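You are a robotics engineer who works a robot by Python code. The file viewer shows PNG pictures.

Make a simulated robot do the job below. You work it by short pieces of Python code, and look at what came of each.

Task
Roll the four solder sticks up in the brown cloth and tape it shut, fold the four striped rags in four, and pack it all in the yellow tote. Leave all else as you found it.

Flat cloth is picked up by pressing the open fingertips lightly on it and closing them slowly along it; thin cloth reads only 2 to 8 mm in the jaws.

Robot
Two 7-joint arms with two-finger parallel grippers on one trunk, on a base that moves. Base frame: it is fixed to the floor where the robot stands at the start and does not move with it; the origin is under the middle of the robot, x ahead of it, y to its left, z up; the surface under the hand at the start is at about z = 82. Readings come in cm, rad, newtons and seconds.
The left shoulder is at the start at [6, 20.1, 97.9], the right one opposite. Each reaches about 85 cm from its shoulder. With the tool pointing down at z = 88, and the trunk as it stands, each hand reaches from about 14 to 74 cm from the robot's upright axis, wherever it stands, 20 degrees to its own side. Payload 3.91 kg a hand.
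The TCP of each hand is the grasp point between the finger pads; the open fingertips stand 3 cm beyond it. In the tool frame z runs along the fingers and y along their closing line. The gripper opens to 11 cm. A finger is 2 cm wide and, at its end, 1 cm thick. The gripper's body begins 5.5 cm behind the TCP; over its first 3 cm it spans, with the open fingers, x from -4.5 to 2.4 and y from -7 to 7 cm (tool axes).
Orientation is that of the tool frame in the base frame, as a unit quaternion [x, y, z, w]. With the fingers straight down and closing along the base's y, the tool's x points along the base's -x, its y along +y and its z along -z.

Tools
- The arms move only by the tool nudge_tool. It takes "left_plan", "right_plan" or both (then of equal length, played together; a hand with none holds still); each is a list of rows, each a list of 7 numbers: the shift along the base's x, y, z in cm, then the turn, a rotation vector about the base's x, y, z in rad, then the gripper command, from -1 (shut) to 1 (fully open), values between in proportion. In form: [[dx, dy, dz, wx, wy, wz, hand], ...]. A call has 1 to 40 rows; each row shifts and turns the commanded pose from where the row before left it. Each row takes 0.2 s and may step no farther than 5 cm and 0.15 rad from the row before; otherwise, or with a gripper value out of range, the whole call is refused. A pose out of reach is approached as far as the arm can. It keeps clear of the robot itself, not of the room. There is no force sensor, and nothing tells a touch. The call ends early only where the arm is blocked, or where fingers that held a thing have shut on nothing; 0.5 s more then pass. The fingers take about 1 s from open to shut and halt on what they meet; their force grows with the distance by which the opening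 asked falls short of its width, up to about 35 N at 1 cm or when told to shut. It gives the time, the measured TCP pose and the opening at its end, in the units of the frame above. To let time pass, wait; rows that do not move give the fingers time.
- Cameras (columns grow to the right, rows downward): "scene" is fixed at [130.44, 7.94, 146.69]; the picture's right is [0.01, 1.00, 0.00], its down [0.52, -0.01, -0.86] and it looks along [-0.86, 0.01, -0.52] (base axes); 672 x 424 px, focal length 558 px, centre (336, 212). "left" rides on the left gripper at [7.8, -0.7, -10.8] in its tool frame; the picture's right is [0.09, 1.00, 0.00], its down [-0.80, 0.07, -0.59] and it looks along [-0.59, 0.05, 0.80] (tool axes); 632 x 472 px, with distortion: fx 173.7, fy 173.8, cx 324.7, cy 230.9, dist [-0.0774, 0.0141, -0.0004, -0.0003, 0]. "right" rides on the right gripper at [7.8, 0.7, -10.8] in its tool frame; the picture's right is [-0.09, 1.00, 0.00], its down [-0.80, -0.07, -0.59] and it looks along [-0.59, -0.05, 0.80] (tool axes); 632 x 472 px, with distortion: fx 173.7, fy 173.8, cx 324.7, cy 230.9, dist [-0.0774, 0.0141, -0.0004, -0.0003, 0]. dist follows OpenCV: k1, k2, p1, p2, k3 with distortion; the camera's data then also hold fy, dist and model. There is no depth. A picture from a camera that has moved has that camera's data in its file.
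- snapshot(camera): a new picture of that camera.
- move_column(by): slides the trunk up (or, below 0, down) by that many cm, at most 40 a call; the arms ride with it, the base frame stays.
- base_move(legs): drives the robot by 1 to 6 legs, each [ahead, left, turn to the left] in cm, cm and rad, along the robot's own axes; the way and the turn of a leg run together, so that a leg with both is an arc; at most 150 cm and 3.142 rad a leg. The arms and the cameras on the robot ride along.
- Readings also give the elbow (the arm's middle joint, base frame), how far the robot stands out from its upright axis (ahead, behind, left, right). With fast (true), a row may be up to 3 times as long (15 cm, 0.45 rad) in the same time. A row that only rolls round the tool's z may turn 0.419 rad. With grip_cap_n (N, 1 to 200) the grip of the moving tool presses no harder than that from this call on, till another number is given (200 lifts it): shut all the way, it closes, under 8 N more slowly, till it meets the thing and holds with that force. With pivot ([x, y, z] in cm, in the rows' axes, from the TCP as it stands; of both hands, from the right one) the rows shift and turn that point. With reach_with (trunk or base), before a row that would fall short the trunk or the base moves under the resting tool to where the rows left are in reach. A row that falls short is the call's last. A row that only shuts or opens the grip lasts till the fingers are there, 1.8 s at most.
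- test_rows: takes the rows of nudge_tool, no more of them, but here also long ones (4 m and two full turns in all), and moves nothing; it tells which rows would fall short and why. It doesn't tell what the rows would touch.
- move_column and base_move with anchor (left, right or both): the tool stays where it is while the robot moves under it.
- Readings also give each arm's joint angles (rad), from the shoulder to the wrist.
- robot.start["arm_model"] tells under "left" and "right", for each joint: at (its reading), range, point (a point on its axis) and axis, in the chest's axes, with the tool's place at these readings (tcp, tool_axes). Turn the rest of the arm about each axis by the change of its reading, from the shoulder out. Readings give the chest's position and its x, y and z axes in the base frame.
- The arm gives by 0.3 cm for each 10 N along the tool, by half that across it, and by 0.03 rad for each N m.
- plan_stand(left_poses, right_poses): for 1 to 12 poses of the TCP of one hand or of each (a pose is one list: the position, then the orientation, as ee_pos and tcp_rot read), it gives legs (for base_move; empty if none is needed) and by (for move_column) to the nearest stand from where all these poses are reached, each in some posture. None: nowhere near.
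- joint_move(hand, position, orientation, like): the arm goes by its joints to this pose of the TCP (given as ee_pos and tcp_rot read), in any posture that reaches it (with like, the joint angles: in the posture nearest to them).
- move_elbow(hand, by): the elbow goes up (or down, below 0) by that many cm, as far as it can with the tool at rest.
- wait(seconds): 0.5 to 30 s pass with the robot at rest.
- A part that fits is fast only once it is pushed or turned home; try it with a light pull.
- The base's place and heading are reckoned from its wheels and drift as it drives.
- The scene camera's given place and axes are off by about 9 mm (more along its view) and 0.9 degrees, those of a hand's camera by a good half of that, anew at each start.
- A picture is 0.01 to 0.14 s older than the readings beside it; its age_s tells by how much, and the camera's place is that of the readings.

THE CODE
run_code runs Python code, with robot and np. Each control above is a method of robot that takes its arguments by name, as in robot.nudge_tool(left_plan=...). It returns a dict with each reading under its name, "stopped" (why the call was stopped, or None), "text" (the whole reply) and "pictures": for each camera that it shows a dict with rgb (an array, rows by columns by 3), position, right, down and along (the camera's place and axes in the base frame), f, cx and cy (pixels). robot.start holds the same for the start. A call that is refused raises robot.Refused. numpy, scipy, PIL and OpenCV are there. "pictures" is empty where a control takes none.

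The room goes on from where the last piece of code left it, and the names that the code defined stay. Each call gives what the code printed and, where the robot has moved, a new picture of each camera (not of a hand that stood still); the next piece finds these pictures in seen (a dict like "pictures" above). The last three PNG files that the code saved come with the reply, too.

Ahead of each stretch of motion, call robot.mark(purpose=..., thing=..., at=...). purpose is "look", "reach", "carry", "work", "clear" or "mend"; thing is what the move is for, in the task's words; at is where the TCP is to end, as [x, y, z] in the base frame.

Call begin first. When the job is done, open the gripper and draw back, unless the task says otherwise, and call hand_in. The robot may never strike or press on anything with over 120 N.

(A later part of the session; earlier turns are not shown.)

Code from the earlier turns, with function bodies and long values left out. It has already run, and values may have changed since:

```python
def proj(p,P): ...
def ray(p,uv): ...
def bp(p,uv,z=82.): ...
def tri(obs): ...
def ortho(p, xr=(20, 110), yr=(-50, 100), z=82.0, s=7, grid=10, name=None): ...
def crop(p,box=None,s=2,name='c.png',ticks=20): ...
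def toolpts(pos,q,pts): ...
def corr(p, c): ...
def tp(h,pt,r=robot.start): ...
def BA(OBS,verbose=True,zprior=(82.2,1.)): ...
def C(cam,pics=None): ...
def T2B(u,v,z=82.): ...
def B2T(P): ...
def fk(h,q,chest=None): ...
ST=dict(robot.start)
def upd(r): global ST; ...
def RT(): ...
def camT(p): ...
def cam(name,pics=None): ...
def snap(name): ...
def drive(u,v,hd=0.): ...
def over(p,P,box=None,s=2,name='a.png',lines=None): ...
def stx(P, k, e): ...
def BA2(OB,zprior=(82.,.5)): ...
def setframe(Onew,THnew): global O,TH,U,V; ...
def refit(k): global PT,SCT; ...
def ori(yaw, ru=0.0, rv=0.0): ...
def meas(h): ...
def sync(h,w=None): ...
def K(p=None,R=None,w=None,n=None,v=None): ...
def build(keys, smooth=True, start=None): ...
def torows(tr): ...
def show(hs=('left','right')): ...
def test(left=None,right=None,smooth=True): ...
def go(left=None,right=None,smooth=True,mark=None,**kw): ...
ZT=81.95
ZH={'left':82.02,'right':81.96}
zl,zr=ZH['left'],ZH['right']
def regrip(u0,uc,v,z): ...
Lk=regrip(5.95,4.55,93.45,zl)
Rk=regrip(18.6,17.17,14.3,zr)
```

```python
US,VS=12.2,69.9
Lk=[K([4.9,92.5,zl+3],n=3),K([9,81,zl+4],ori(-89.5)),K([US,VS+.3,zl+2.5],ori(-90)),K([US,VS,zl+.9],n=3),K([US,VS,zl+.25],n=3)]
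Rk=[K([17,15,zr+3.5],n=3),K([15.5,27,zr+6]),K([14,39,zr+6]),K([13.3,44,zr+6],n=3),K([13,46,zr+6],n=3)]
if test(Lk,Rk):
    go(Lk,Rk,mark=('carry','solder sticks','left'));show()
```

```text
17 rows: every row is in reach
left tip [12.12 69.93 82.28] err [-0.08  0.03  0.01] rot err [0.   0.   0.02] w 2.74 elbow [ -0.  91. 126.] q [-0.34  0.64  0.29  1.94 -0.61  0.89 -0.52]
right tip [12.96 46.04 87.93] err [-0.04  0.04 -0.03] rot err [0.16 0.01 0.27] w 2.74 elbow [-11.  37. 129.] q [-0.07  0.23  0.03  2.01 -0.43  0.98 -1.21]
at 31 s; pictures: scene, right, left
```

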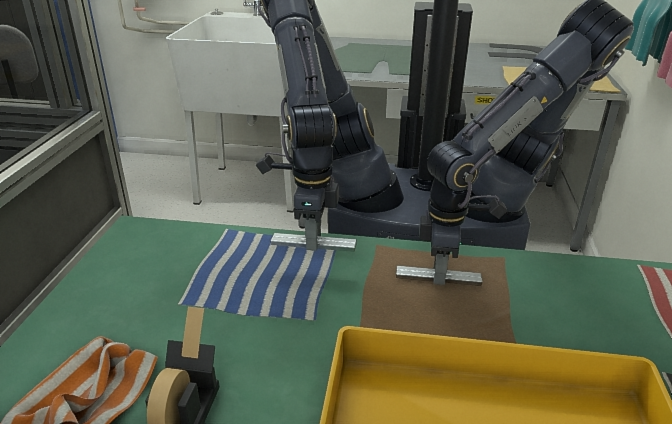

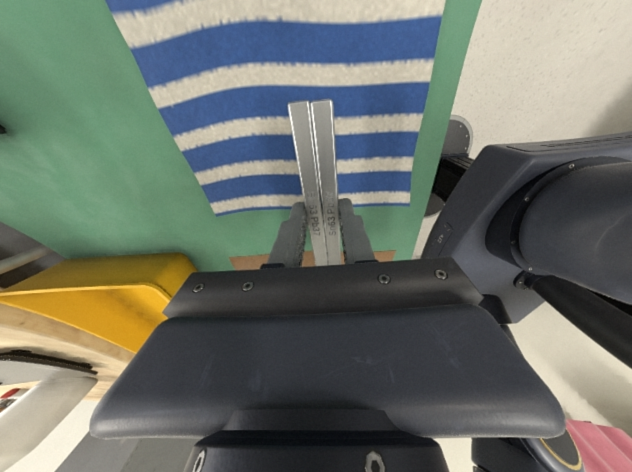

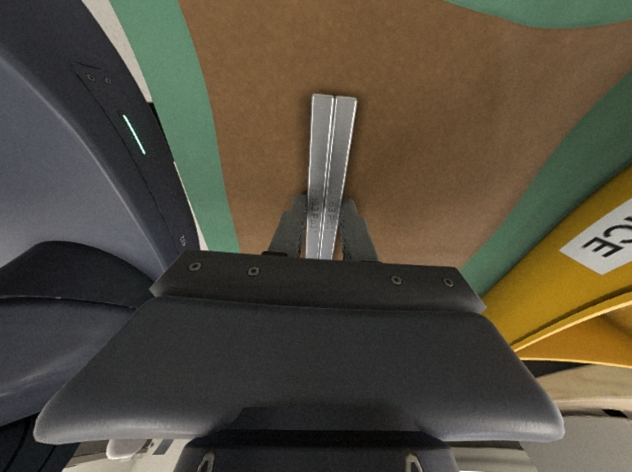

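```python
go([K(w=3.8,n=1)],mark=('clear','solder sticks'))
Lk=[K([US,VS+.5,zl+3.2],n=3),K([9,79,zl+5]),K([6,85,zl+5],n=3),K([5.6,85.5,zl+5],n=2),K(n=3),K(n=3)]
Rk=[K([12.9,47,zr+6],n=3),K([12.6,55,zr+5.5]),K([12.3,64,zr+4.5],n=3),K([US-.03,VS-.3,zr+3.2],n=3),K([US-.03,VS,zr+1.7],n=3),K([US-.03,VS,zr+1.2],n=3)]
if test(Lk,Rk):
    go(Lk,Rk,mark=('carry','solder sticks','right'));show()
```

```text
18 rows: every row is in reach
left tip [ 5.5  85.57 86.97] err [-0.1   0.07 -0.05] rot err [-0.01  0.16  0.02] w 3.83 elbow [-15.  99. 129.] q [-0.01  0.12  0.27  2.26 -0.47  0.92 -0.98]
right tip [12.06 70.02 83.31] err [-0.11  0.12  0.15] rot err [0.   0.   0.27] w 2.74 elbow [ -1.  49. 126.] q [-0.56  0.69  0.13  1.84 -0.46  0.9  -0.56]
at 36 s; pictures: scene, right, left
```

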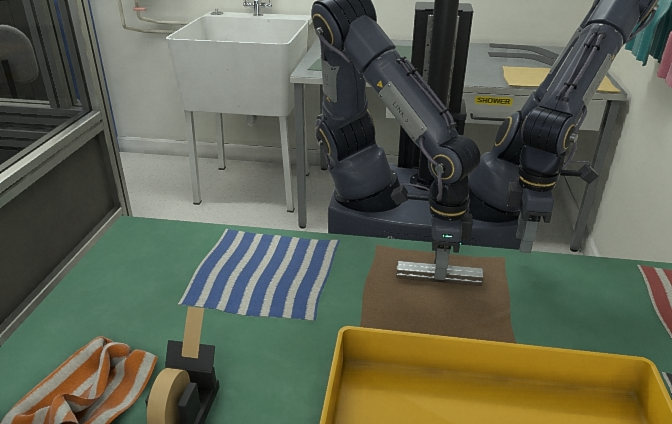

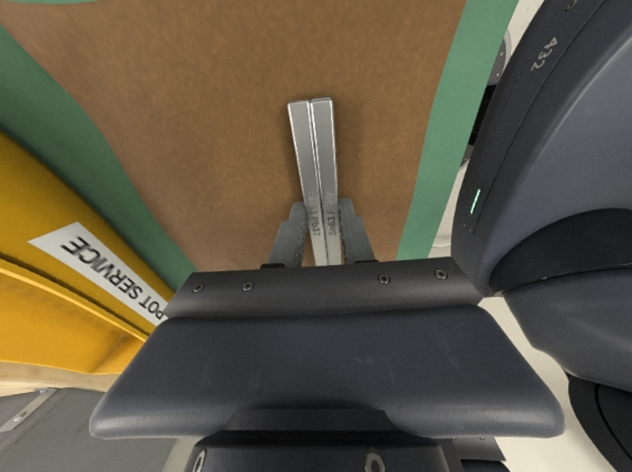

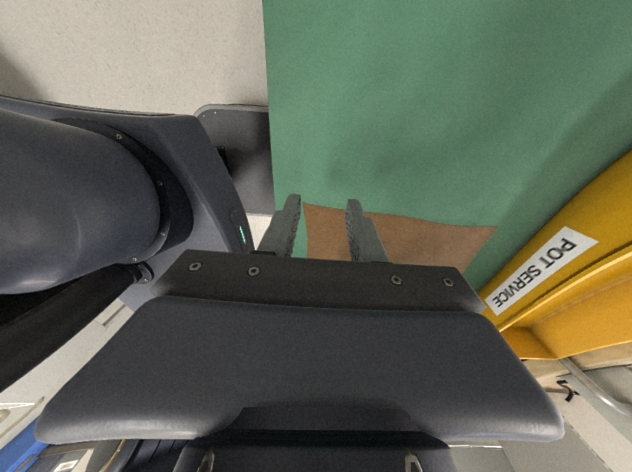

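```python
im=ortho(cam('right'),(-1,21),(52,76),82.1,30,2,'a.png')
go(right=[K([US-.05,VS,zr+1.33],w=3.8,n=2),K(n=1)],mark=('clear','solder sticks'))
Lk=[K([5.7,85,zl+4.8],n=3),K([5.9,81,zl+3.6],w=3.2,n=3),K([6.0,78.5,zl+1.5],w=2.6,n=3)]
Rk=[K([US-.3,VS-.5,zr+4],n=3),K([7.5,63.5,zr+3.8],w=3.2,n=3),K([5.6,61.5,zr+1.5],w=2.6,n=3)]
if test(Lk,Rk):
    go(Lk,Rk,mark=('reach','brown cloth'));show()
    ortho(cam('right'),(-1,21),(50,74),82.1,30,2,'a.png');ortho(cam('left'),(-1,21),(66,90),82.1,30,2,'b.png')
```

```text
9 rows: every row is in reach
left tip [ 5.94 78.46 83.47] err [-0.06 -0.04 -0.05] rot err [0.14 0.34 0.02] w 2.63 elbow [ -8.  97. 128.] q [-0.18  0.36  0.3   2.24 -0.58  0.82 -0.64]
right tip [ 5.54 61.45 83.44] err [-0.06 -0.05 -0.02] rot err [ 0.17 -0.15  0.27] w 2.63 elbow [ -7.  43. 129.] q [-0.47  0.42  0.12  2.2  -0.49  0.78 -0.59]
at 45 s; pictures: scene, right, left, a.png, b.png
```

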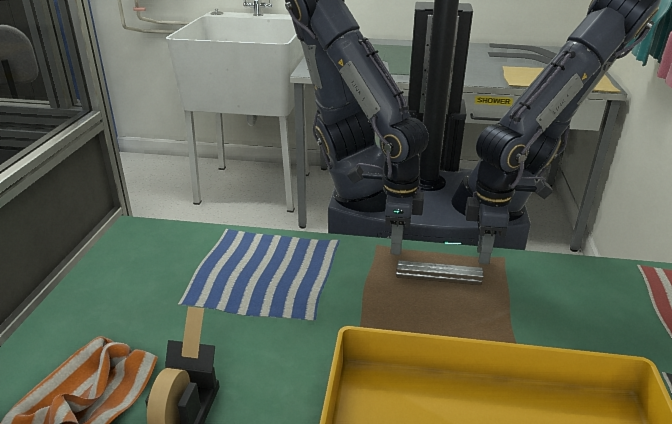

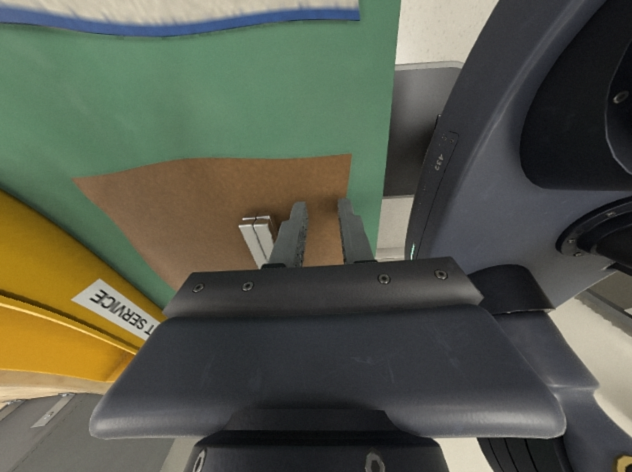

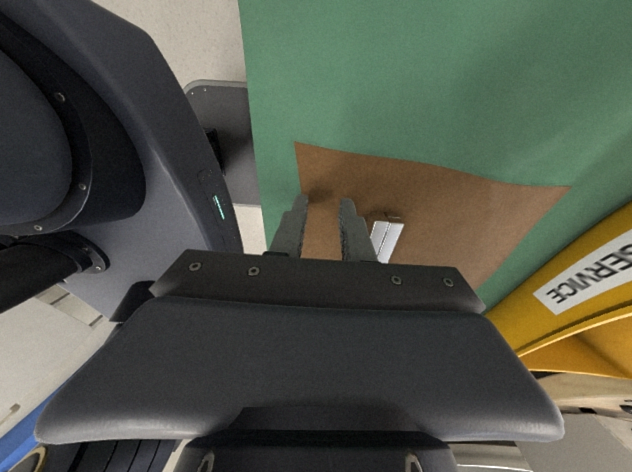

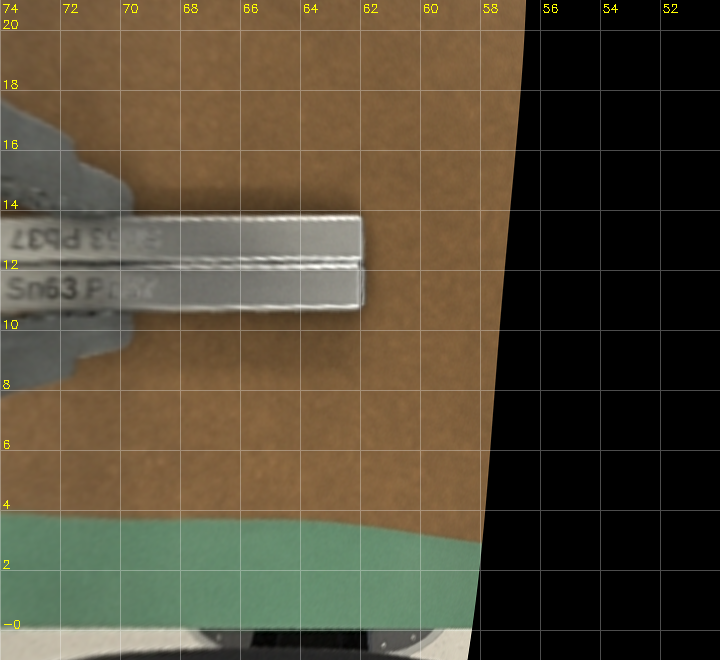

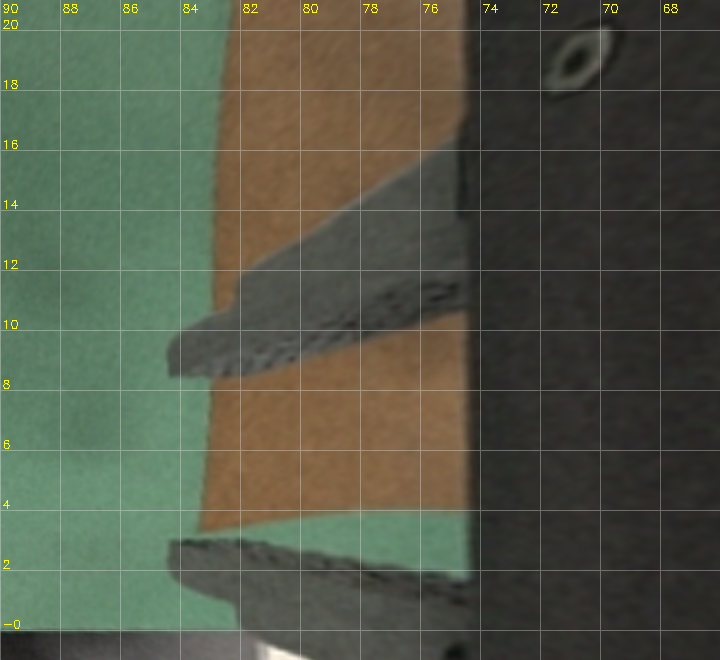

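```python
def pinch(p,d,w0,z,n=6,keep=.5):
    # d: unit direction toward the finger that should stay put
    p=np.array([p[0],p[1],z]);d=np.array([d[0],d[1],0.])
    return [K(p+[0,0,.35],n=2),K(p,n=2),K(p+d*w0*keep*.93,w=0,n=n),K(n=2)]
Lk=pinch((6.0,78.5),(1,0),2.6,zl-.06);Rk=pinch((5.6,61.5),(1,0),2.6,zr-.03)
r=go(Lk,Rk,smooth=False,mark=('reach','brown cloth'));show()
print(r['pictures'].keys())
crop(snap('left'),(240,120,440,270),5,'a.png');crop(snap('right'),(220,130,420,280),5,'b.png');crop(snap('scene'),(350,210,540,330),5,'c.png')
```

```text
left tip [ 7.05 78.49 82.14] err [-0.16 -0.01  0.18] rot err [ 0.12  0.5  -0.14] w 0.14 elbow [ -6.  96. 128.] q [-0.17  0.42  0.28  2.21 -0.62  0.79 -0.64]
right tip [ 6.71 61.47 82.08] err [-0.1  -0.03  0.15] rot err [0.22 0.26 0.27] w 0.16 elbow [ -5.  44. 128.] q [-0.45  0.48  0.1   2.17 -0.51  0.75 -0.6 ]
dict_keys([])
at 47 s; pictures: scene, right, left, a.png, b.png, c.png
```

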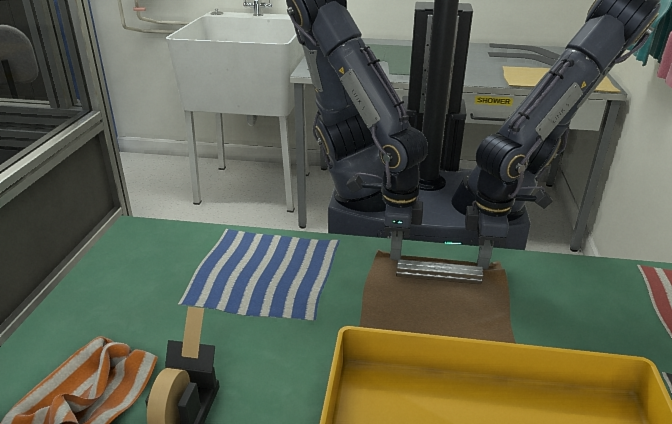

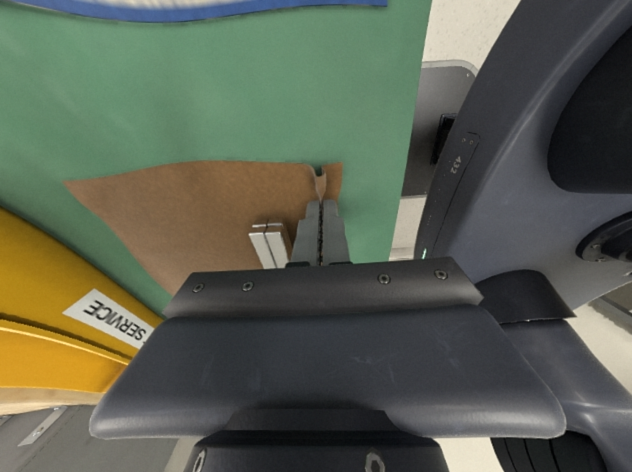

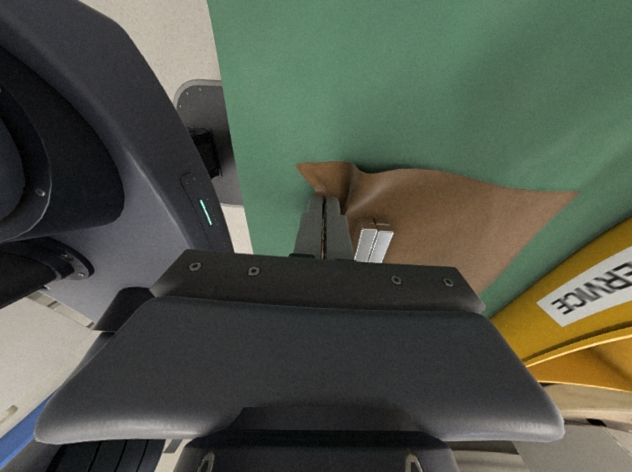

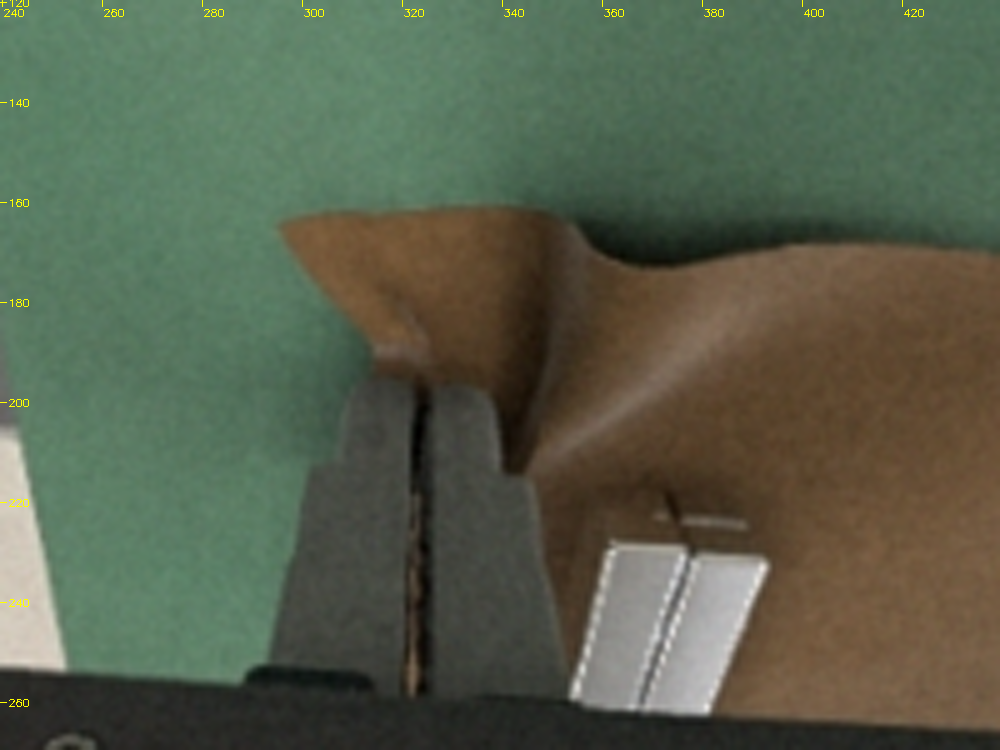

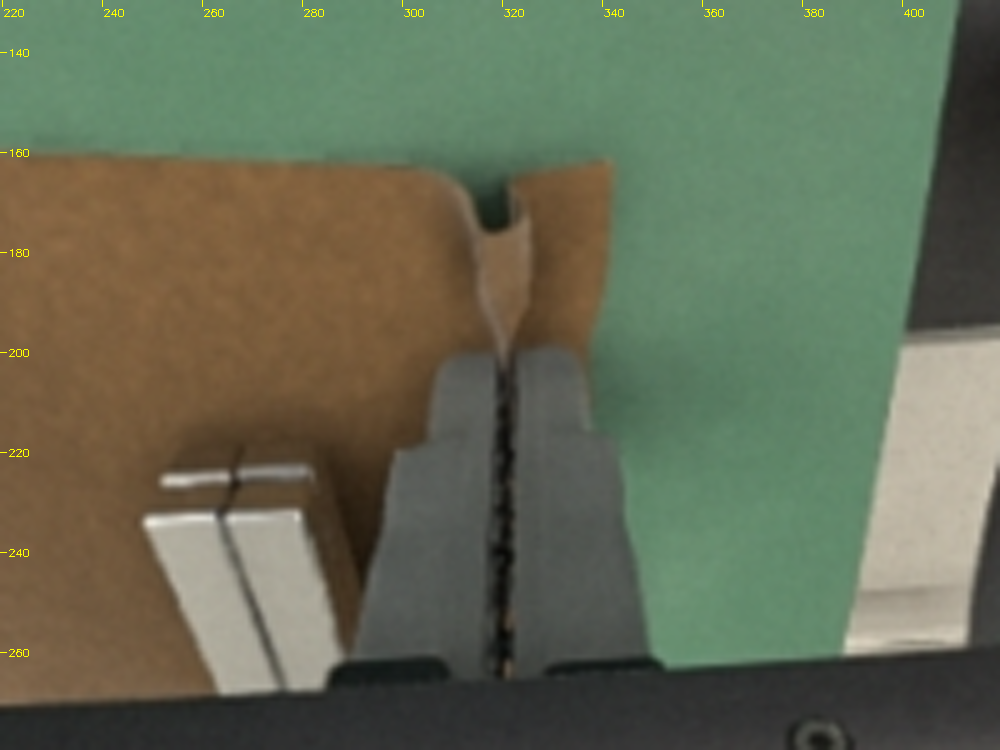

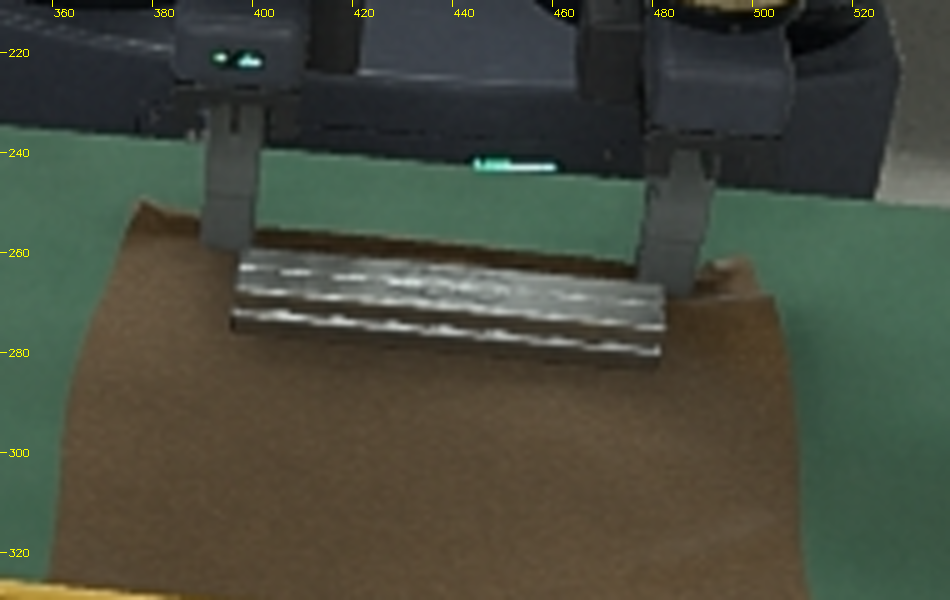

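```python
def flap(v,u0):
    return [K([u0+.3,v,83.4],n=2),K([8.6,v,84.9],n=2),K([10.3,v,85.55],n=2),K([11.6,v,85.2],n=2),K([12.2,v,84.75],n=2)]
go(flap(78.5,7.2),flap(61.5,6.8),mark=('work','brown cloth'));show()
def look3(sb=(350,210,540,330)):
    crop(snap('left'),(220,110,440,275),4.5,'a.png');crop(snap('right'),(210,110,430,275),4.5,'b.png');crop(snap('scene'),sb,950/(sb[2]-sb[0]),'c.png')
look3()
```

```text
left tip [12.15 78.47 84.71] err [-0.05 -0.03 -0.04] rot err [ 0.07  0.09 -0.05] w 0.14 elbow [ -5.  96. 127.] q [-0.14  0.45  0.29  2.03 -0.57  0.92 -0.76]
right tip [12.16 61.45 84.72] err [-0.04 -0.05 -0.03] rot err [0.15 0.17 0.27] w 0.16 elbow [ -4.  43. 128.] q [-0.39  0.5   0.12  1.98 -0.47  0.89 -0.74]
at 49 s; pictures: scene, right, left, a.png, b.png, c.png
```

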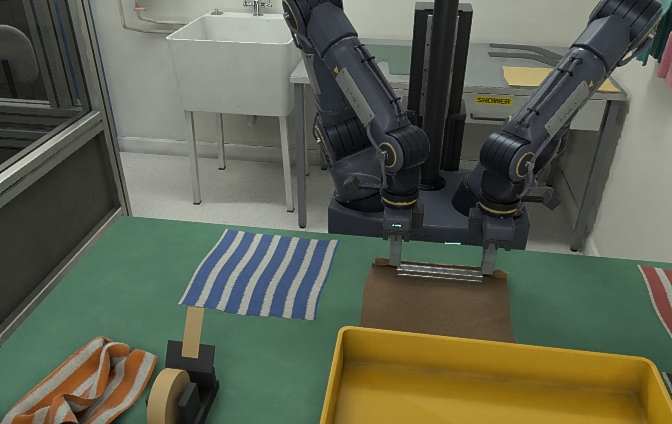

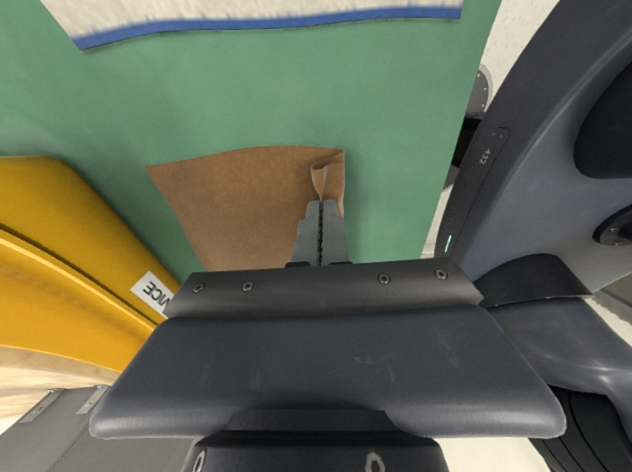

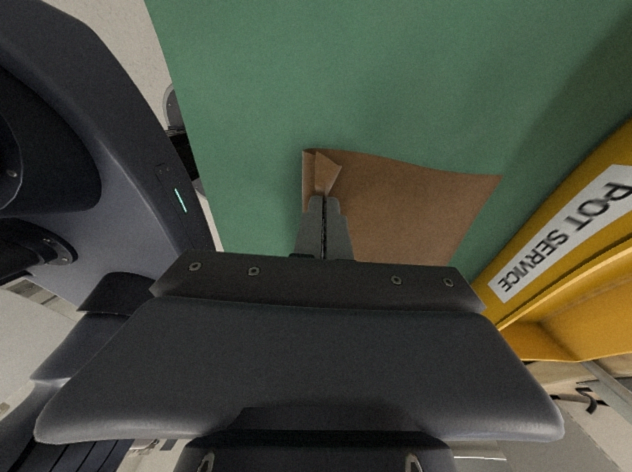

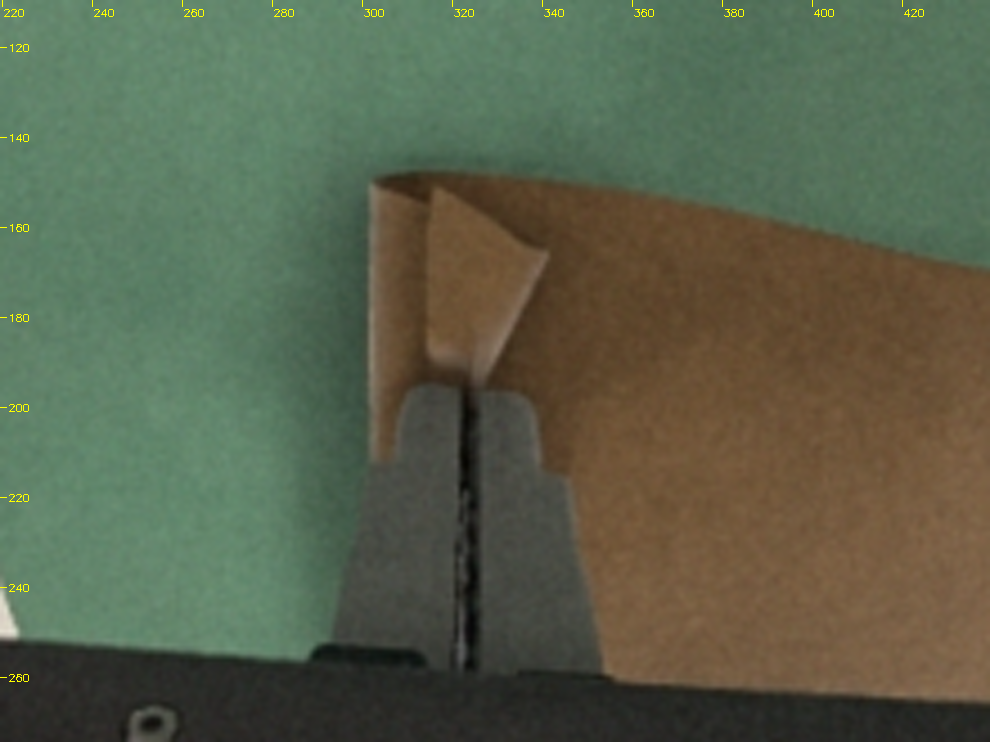

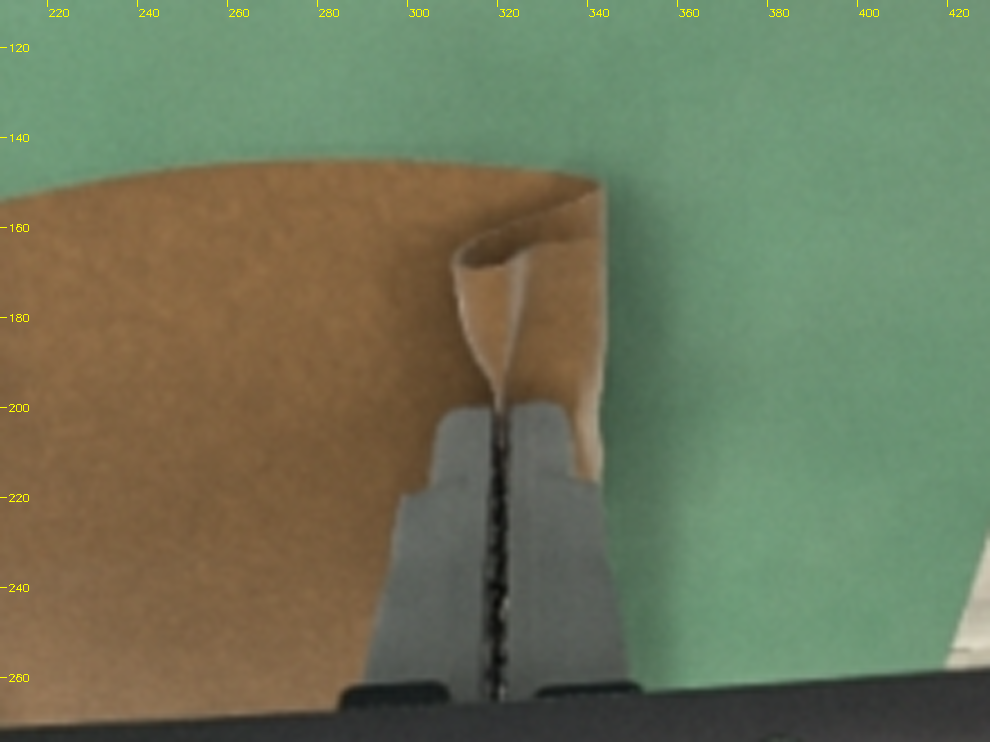

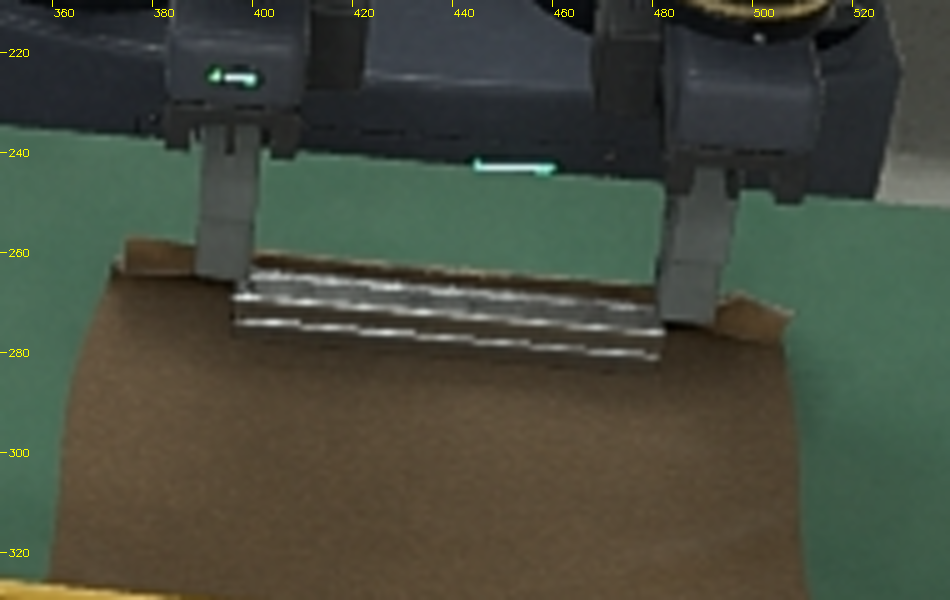

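```python
def sweep(v,s):
    return [K([12.8,v,84.55],w=1.5,n=3),K([14.2,v+s*.8,84.45],n=3),K([15.9,v+s*1.3,84.35],n=3),K([16.3,v+s*1.3,83.3],n=2)]
Lk,Rk=sweep(78.5,-1),sweep(61.5,1)
if test(Lk,Rk):
    go(Lk,Rk,mark=('work','brown cloth'));show();look3()
```

```text
11 rows: every row is in reach
left tip [16.28 77.2  83.27] err [-0.02  0.   -0.03] rot err [-0.01  0.16 -0.05] w 1.46 elbow [ -1.  95. 125.] q [-0.13  0.58  0.29  1.89 -0.61  0.94 -0.76]
right tip [16.33 62.73 83.31] err [ 0.03 -0.07  0.01] rot err [ 0.26 -0.22  0.11] w 1.49 elbow [ -1.  45. 126.] q [-0.37  0.62  0.1   1.84 -0.48  0.9  -0.77]
at 52 s; pictures: scene, right, left, a.png, b.png, c.png
```

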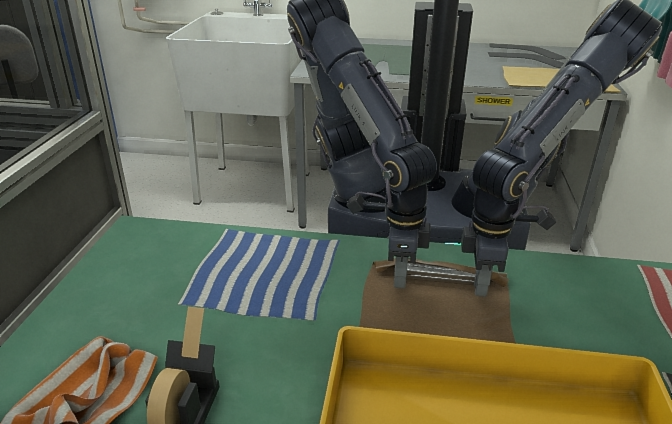

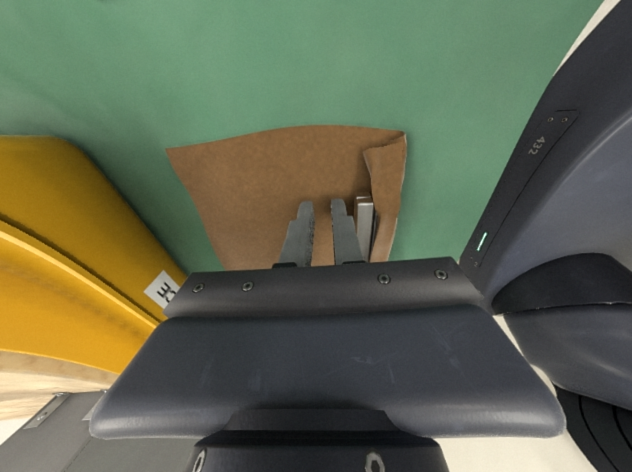

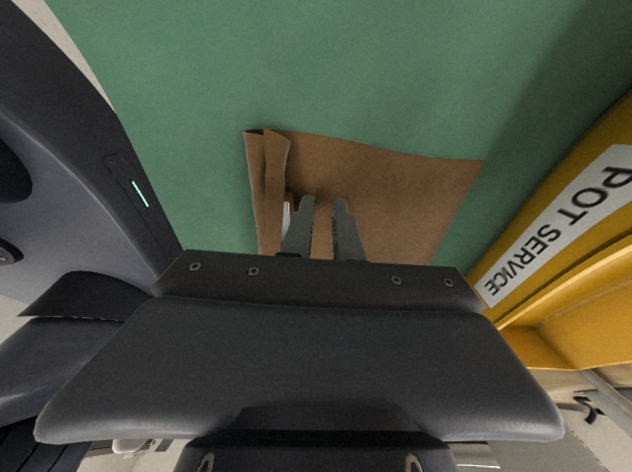

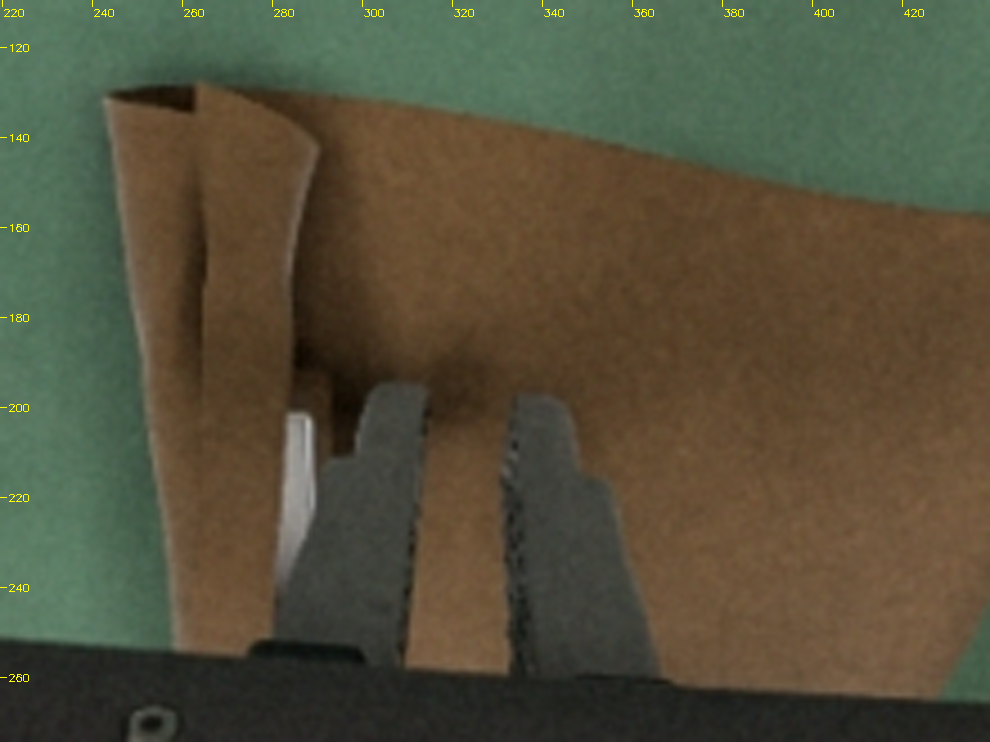

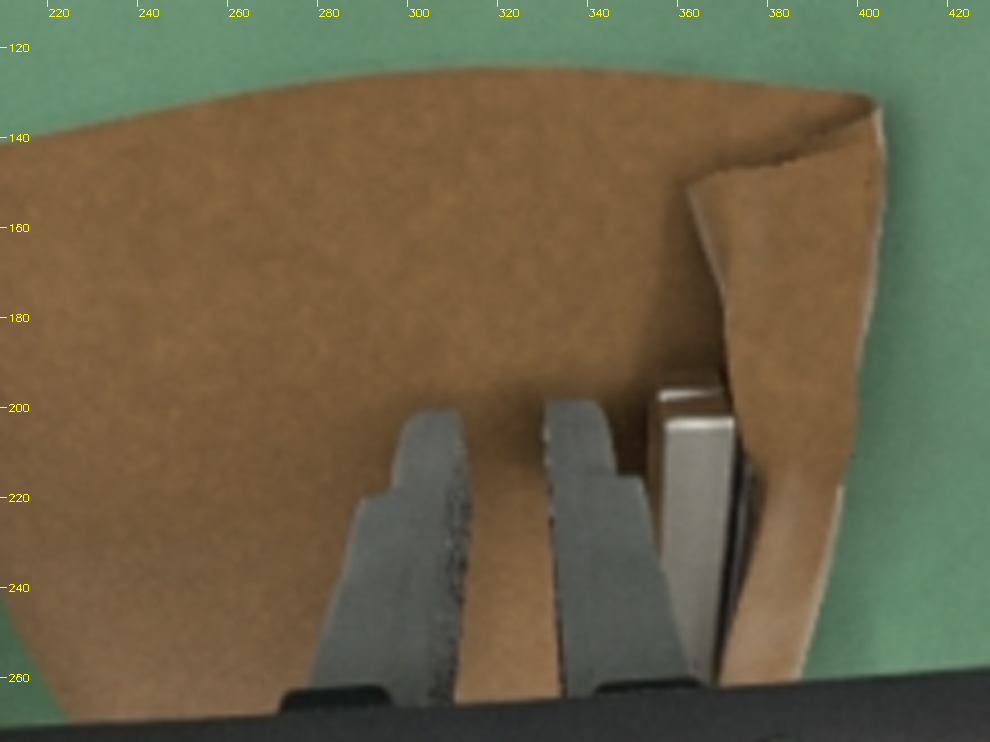

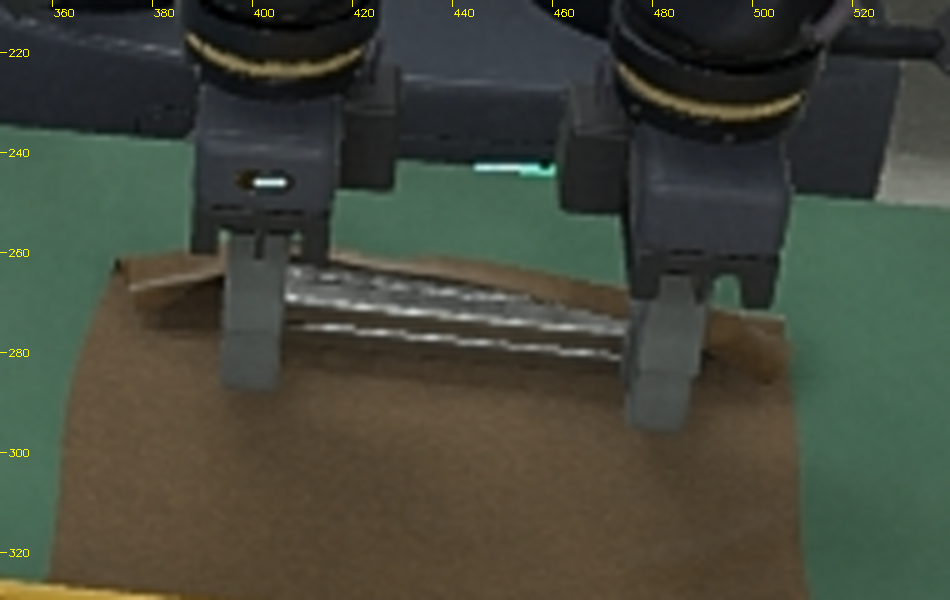

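```python
l,r_,s=snap('left'),snap('right'),snap('scene')
print('right corner',tri([(r_,(362.5,151.5)),(s,(375,267.5))]))
print('left corner',tri([(l,(263,128)),(s,(506.5,272))]))
print('left fold',tri([(l,(290,142)),(s,(505,286))]))
print('bulge',bp(r_,[(405,134),(397,215),(386,262)],83),bp(l,[(243,131),(251,195),(258,254)],83))
print('stack',bp(r_,[(357,204),(372,204)],84.1),bp(r_,[(356,197.5),(370,197)],83.1),bp(l,[(289,201)],84.1))
crop(r_,(330,170,420,270),9,'a.png');crop(l,(240,170,330,270),9,'b.png');crop(s,(365,250,515,300),7,'c.png')
```

```text
right corner (array([13.08, 57.95, 83.64]), [array([-0.3, -1.2]), array([ 0.4, -0.1])])
left corner (array([11.85, 82.66, 84.27]), [array([-2.3,  6.8]), array([2.2, 1.1])])
left fold (array([13.43, 82.08, 82.42]), [array([ 0.1, -0.4]), array([-0.1, -0.1])])
bulge [[ 9.92 57.17 83.  ]
 [ 9.51 63.97 83.  ]
 [ 9.75 70.24 83.  ]] [[10.18 82.64 83.  ]
 [10.07 77.69 83.  ]
 [ 9.74 70.67 83.  ]]
stack [[13.44 61.93 84.1 ]
 [12.22 62.03 84.1 ]] [[13.38 61.84 83.1 ]
 [12.18 61.89 83.1 ]] [[13.56 77.97 84.1 ]]
at 52 s; pictures: a.png, b.png, c.png
```

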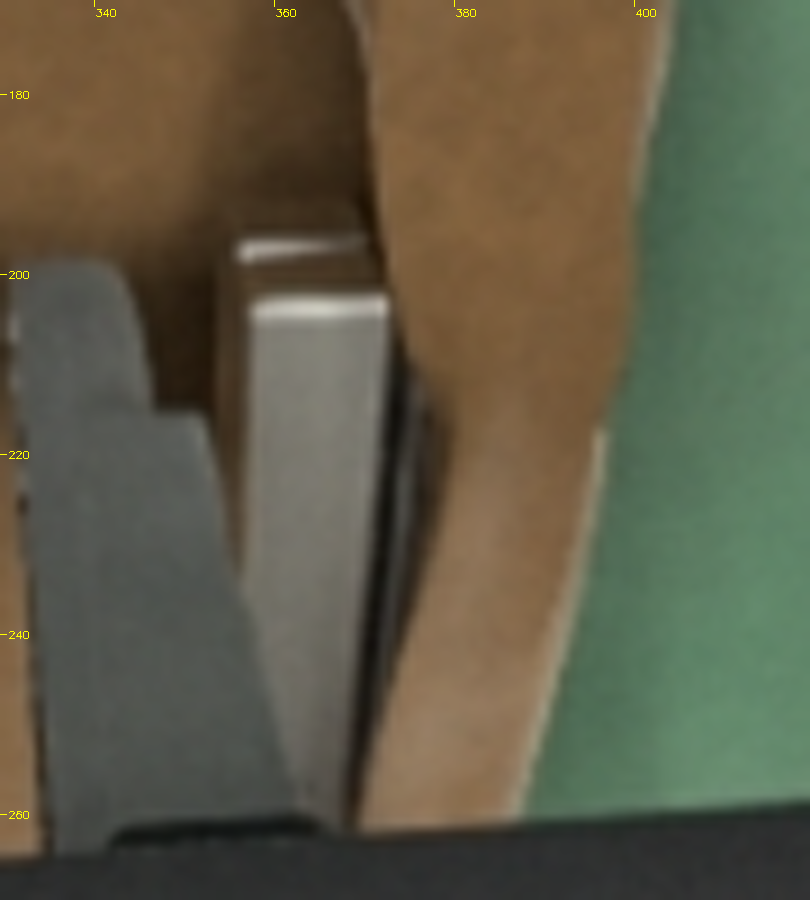

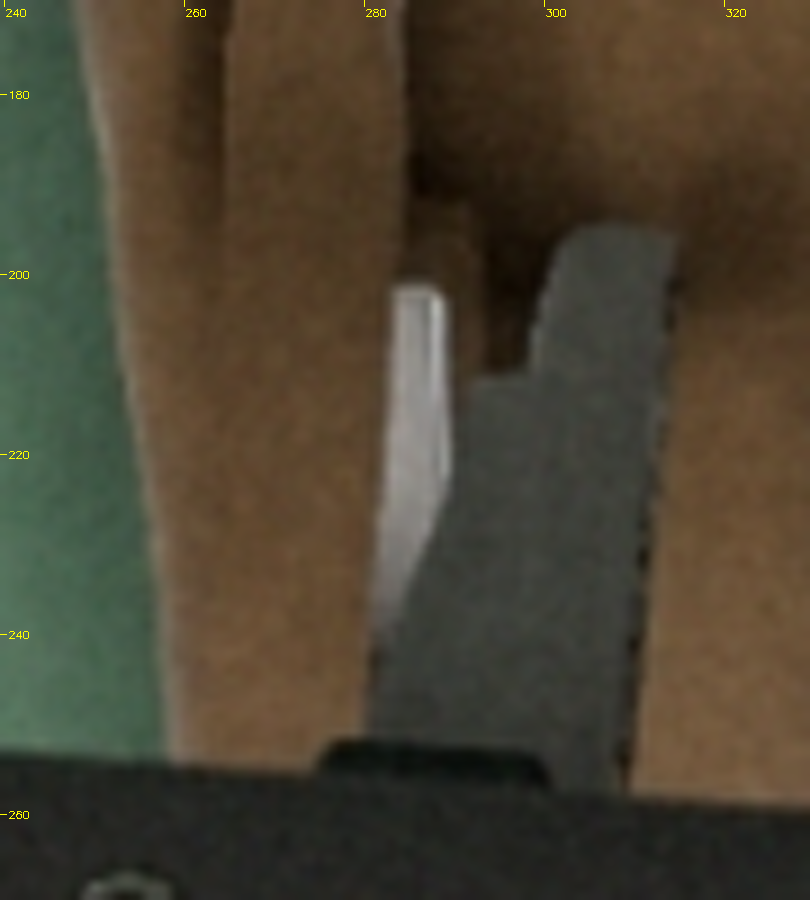

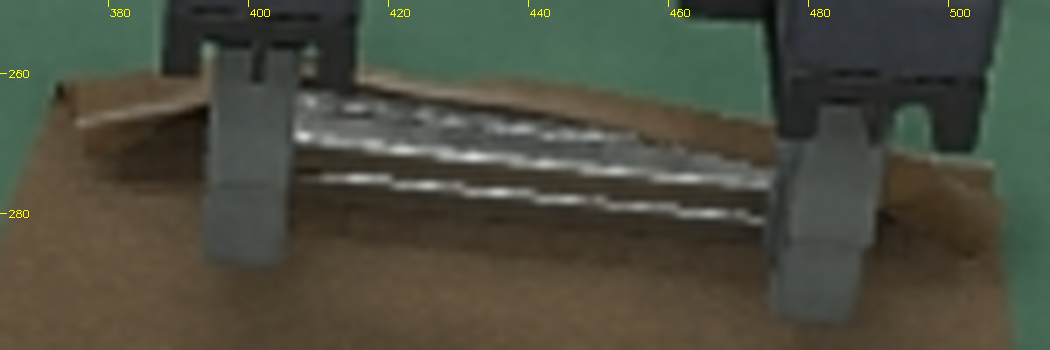

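```python
def plough(v,dz):
    return [K([15.5,v,86.0],w=.8,n=3),K([8.4,v,86.0],w=0,n=4),K([7.6,v,82.7+dz],n=3),K([9.25,v,82.6+dz],n=3),K([9.3,v,84.27+dz],n=3),K([11,v,84.28+dz],n=3),K([14.6,v,84.27+dz],n=5),K([15.1,v,83.3],n=2)]
Lk,Rk=plough(76.4,.06),plough(63.4,0)
if test(Lk,Rk):
    go(Lk,Rk,mark=('mend','brown cloth'));show();look3()
```

```text
26 rows: every row is in reach
left tip [15.04 76.42 83.46] err [-0.06  0.02  0.16] rot err [-0.03  0.32  0.02] w 0.0 elbow [ -2.  95. 126.] q [-0.15  0.56  0.29  1.92 -0.6   0.93 -0.73]
right tip [15.1 63.4 83.4] err [ 0.  -0.   0.1] rot err [ 0.17 -0.15  0.11] w 0.0 elbow [ -1.  45. 126.] q [-0.39  0.61  0.12  1.87 -0.49  0.89 -0.73]
at 58 s; pictures: scene, right, left, a.png, b.png, c.png
```

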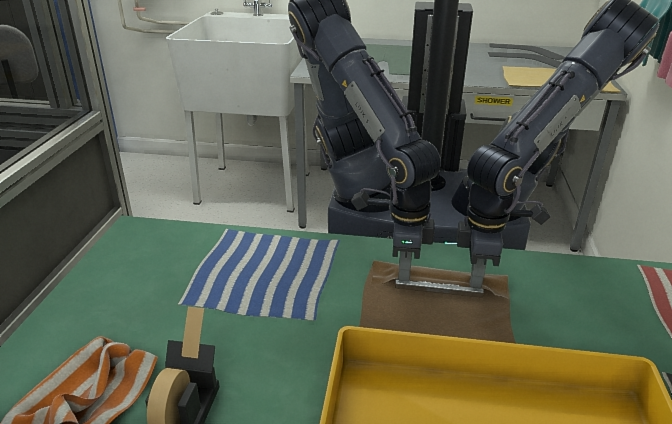

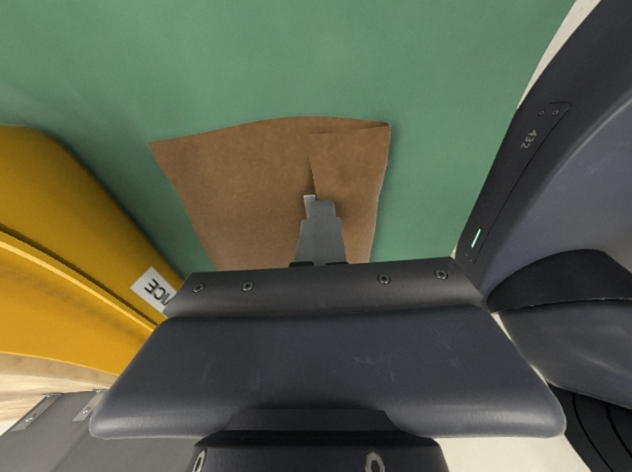

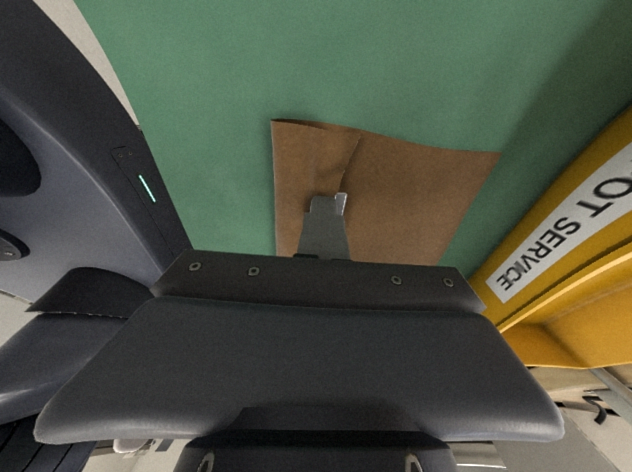

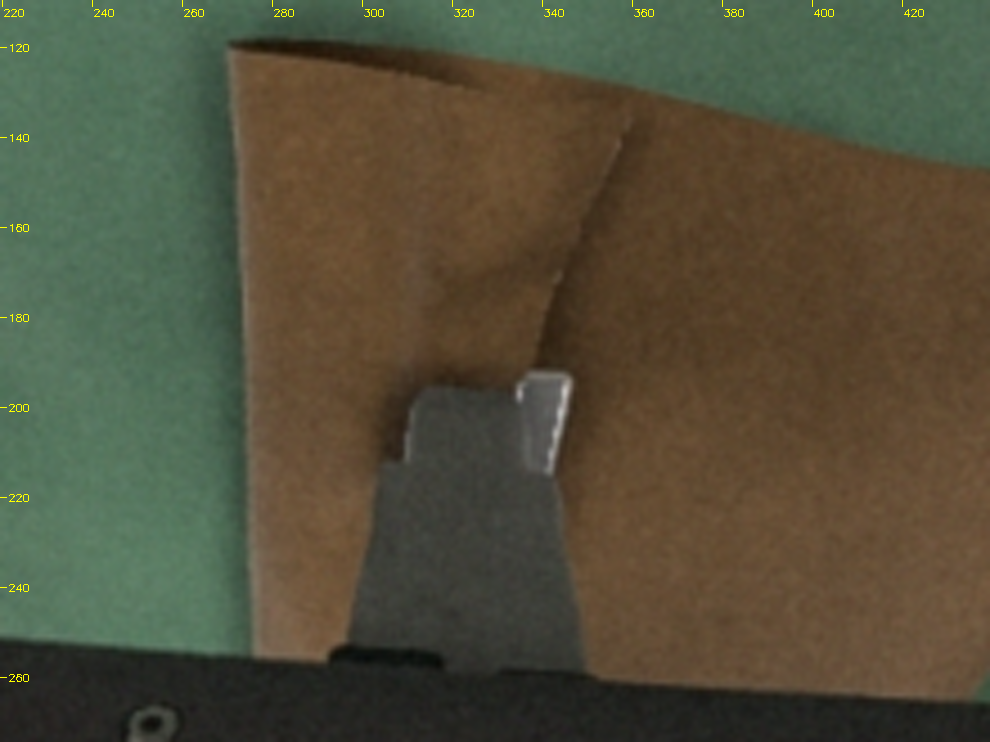

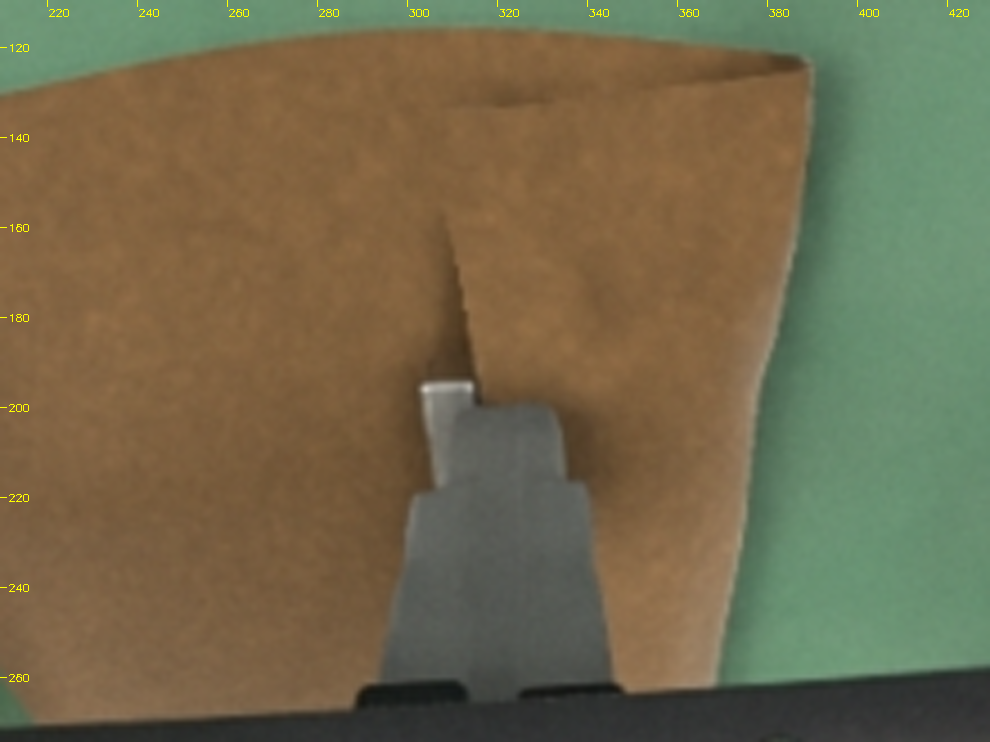

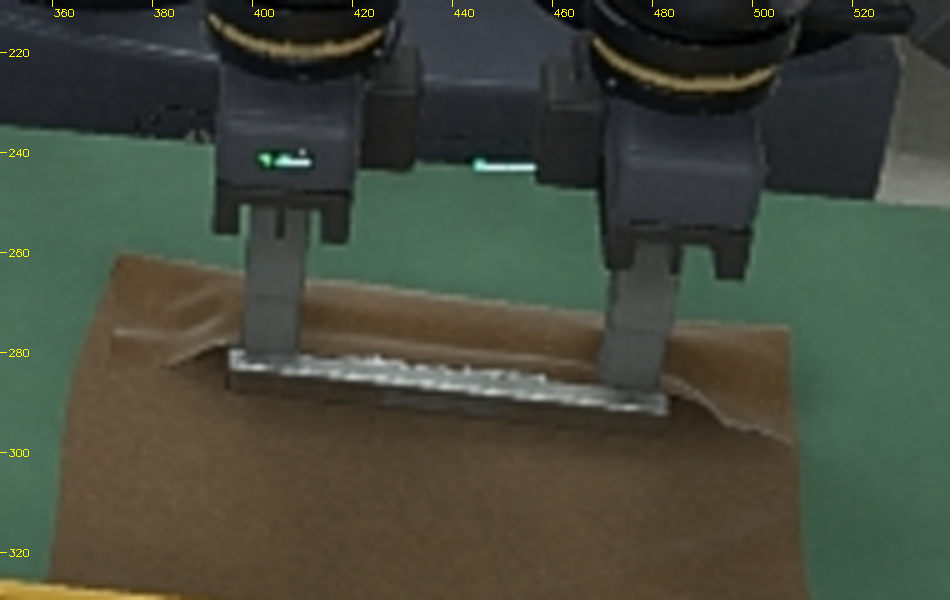

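```python
l,r_,s=snap('left'),snap('right'),snap('scene')
print('front stick right end',tri([(r_,(303,195)),(s,(395.3,282.5))]))
print('front stick left end',tri([(l,(346,192.5)),(s,(482.8,291.5))]))
print('flap corners',bp(r_,(303,133),82.2),bp(l,(361,132),82.2))
print('fold',bp(r_,[(390,124),(379,195),(369,260)],82.7),bp(l,[(270,120),(275,195),(276,254)],82.7))
crop(r_,(280,150,400,270),8,'a.png');crop(l,(260,150,380,270),8,'b.png');crop(s,(365,255,515,305),7,'c.png')
```

```text
front stick right end (array([16.61, 61.91, 83.23]), [array([0.1, 0.3]), array([-0.1,  0.1])])
front stick left end (array([16.85, 77.8 , 83.23]), [array([-0.7,  1.3]), array([0.6, 0.4])])
flap corners [16.01 57.33 82.2 ] [17.41 82.44 82.2 ]
fold [[ 9.7  57.17 82.7 ]
 [10.03 62.68 82.7 ]
 [10.39 70.83 82.7 ]] [[10.78 82.67 82.7 ]
 [10.79 76.88 82.7 ]
 [10.36 69.67 82.7 ]]
at 58 s; pictures: a.png, b.png, c.png
```

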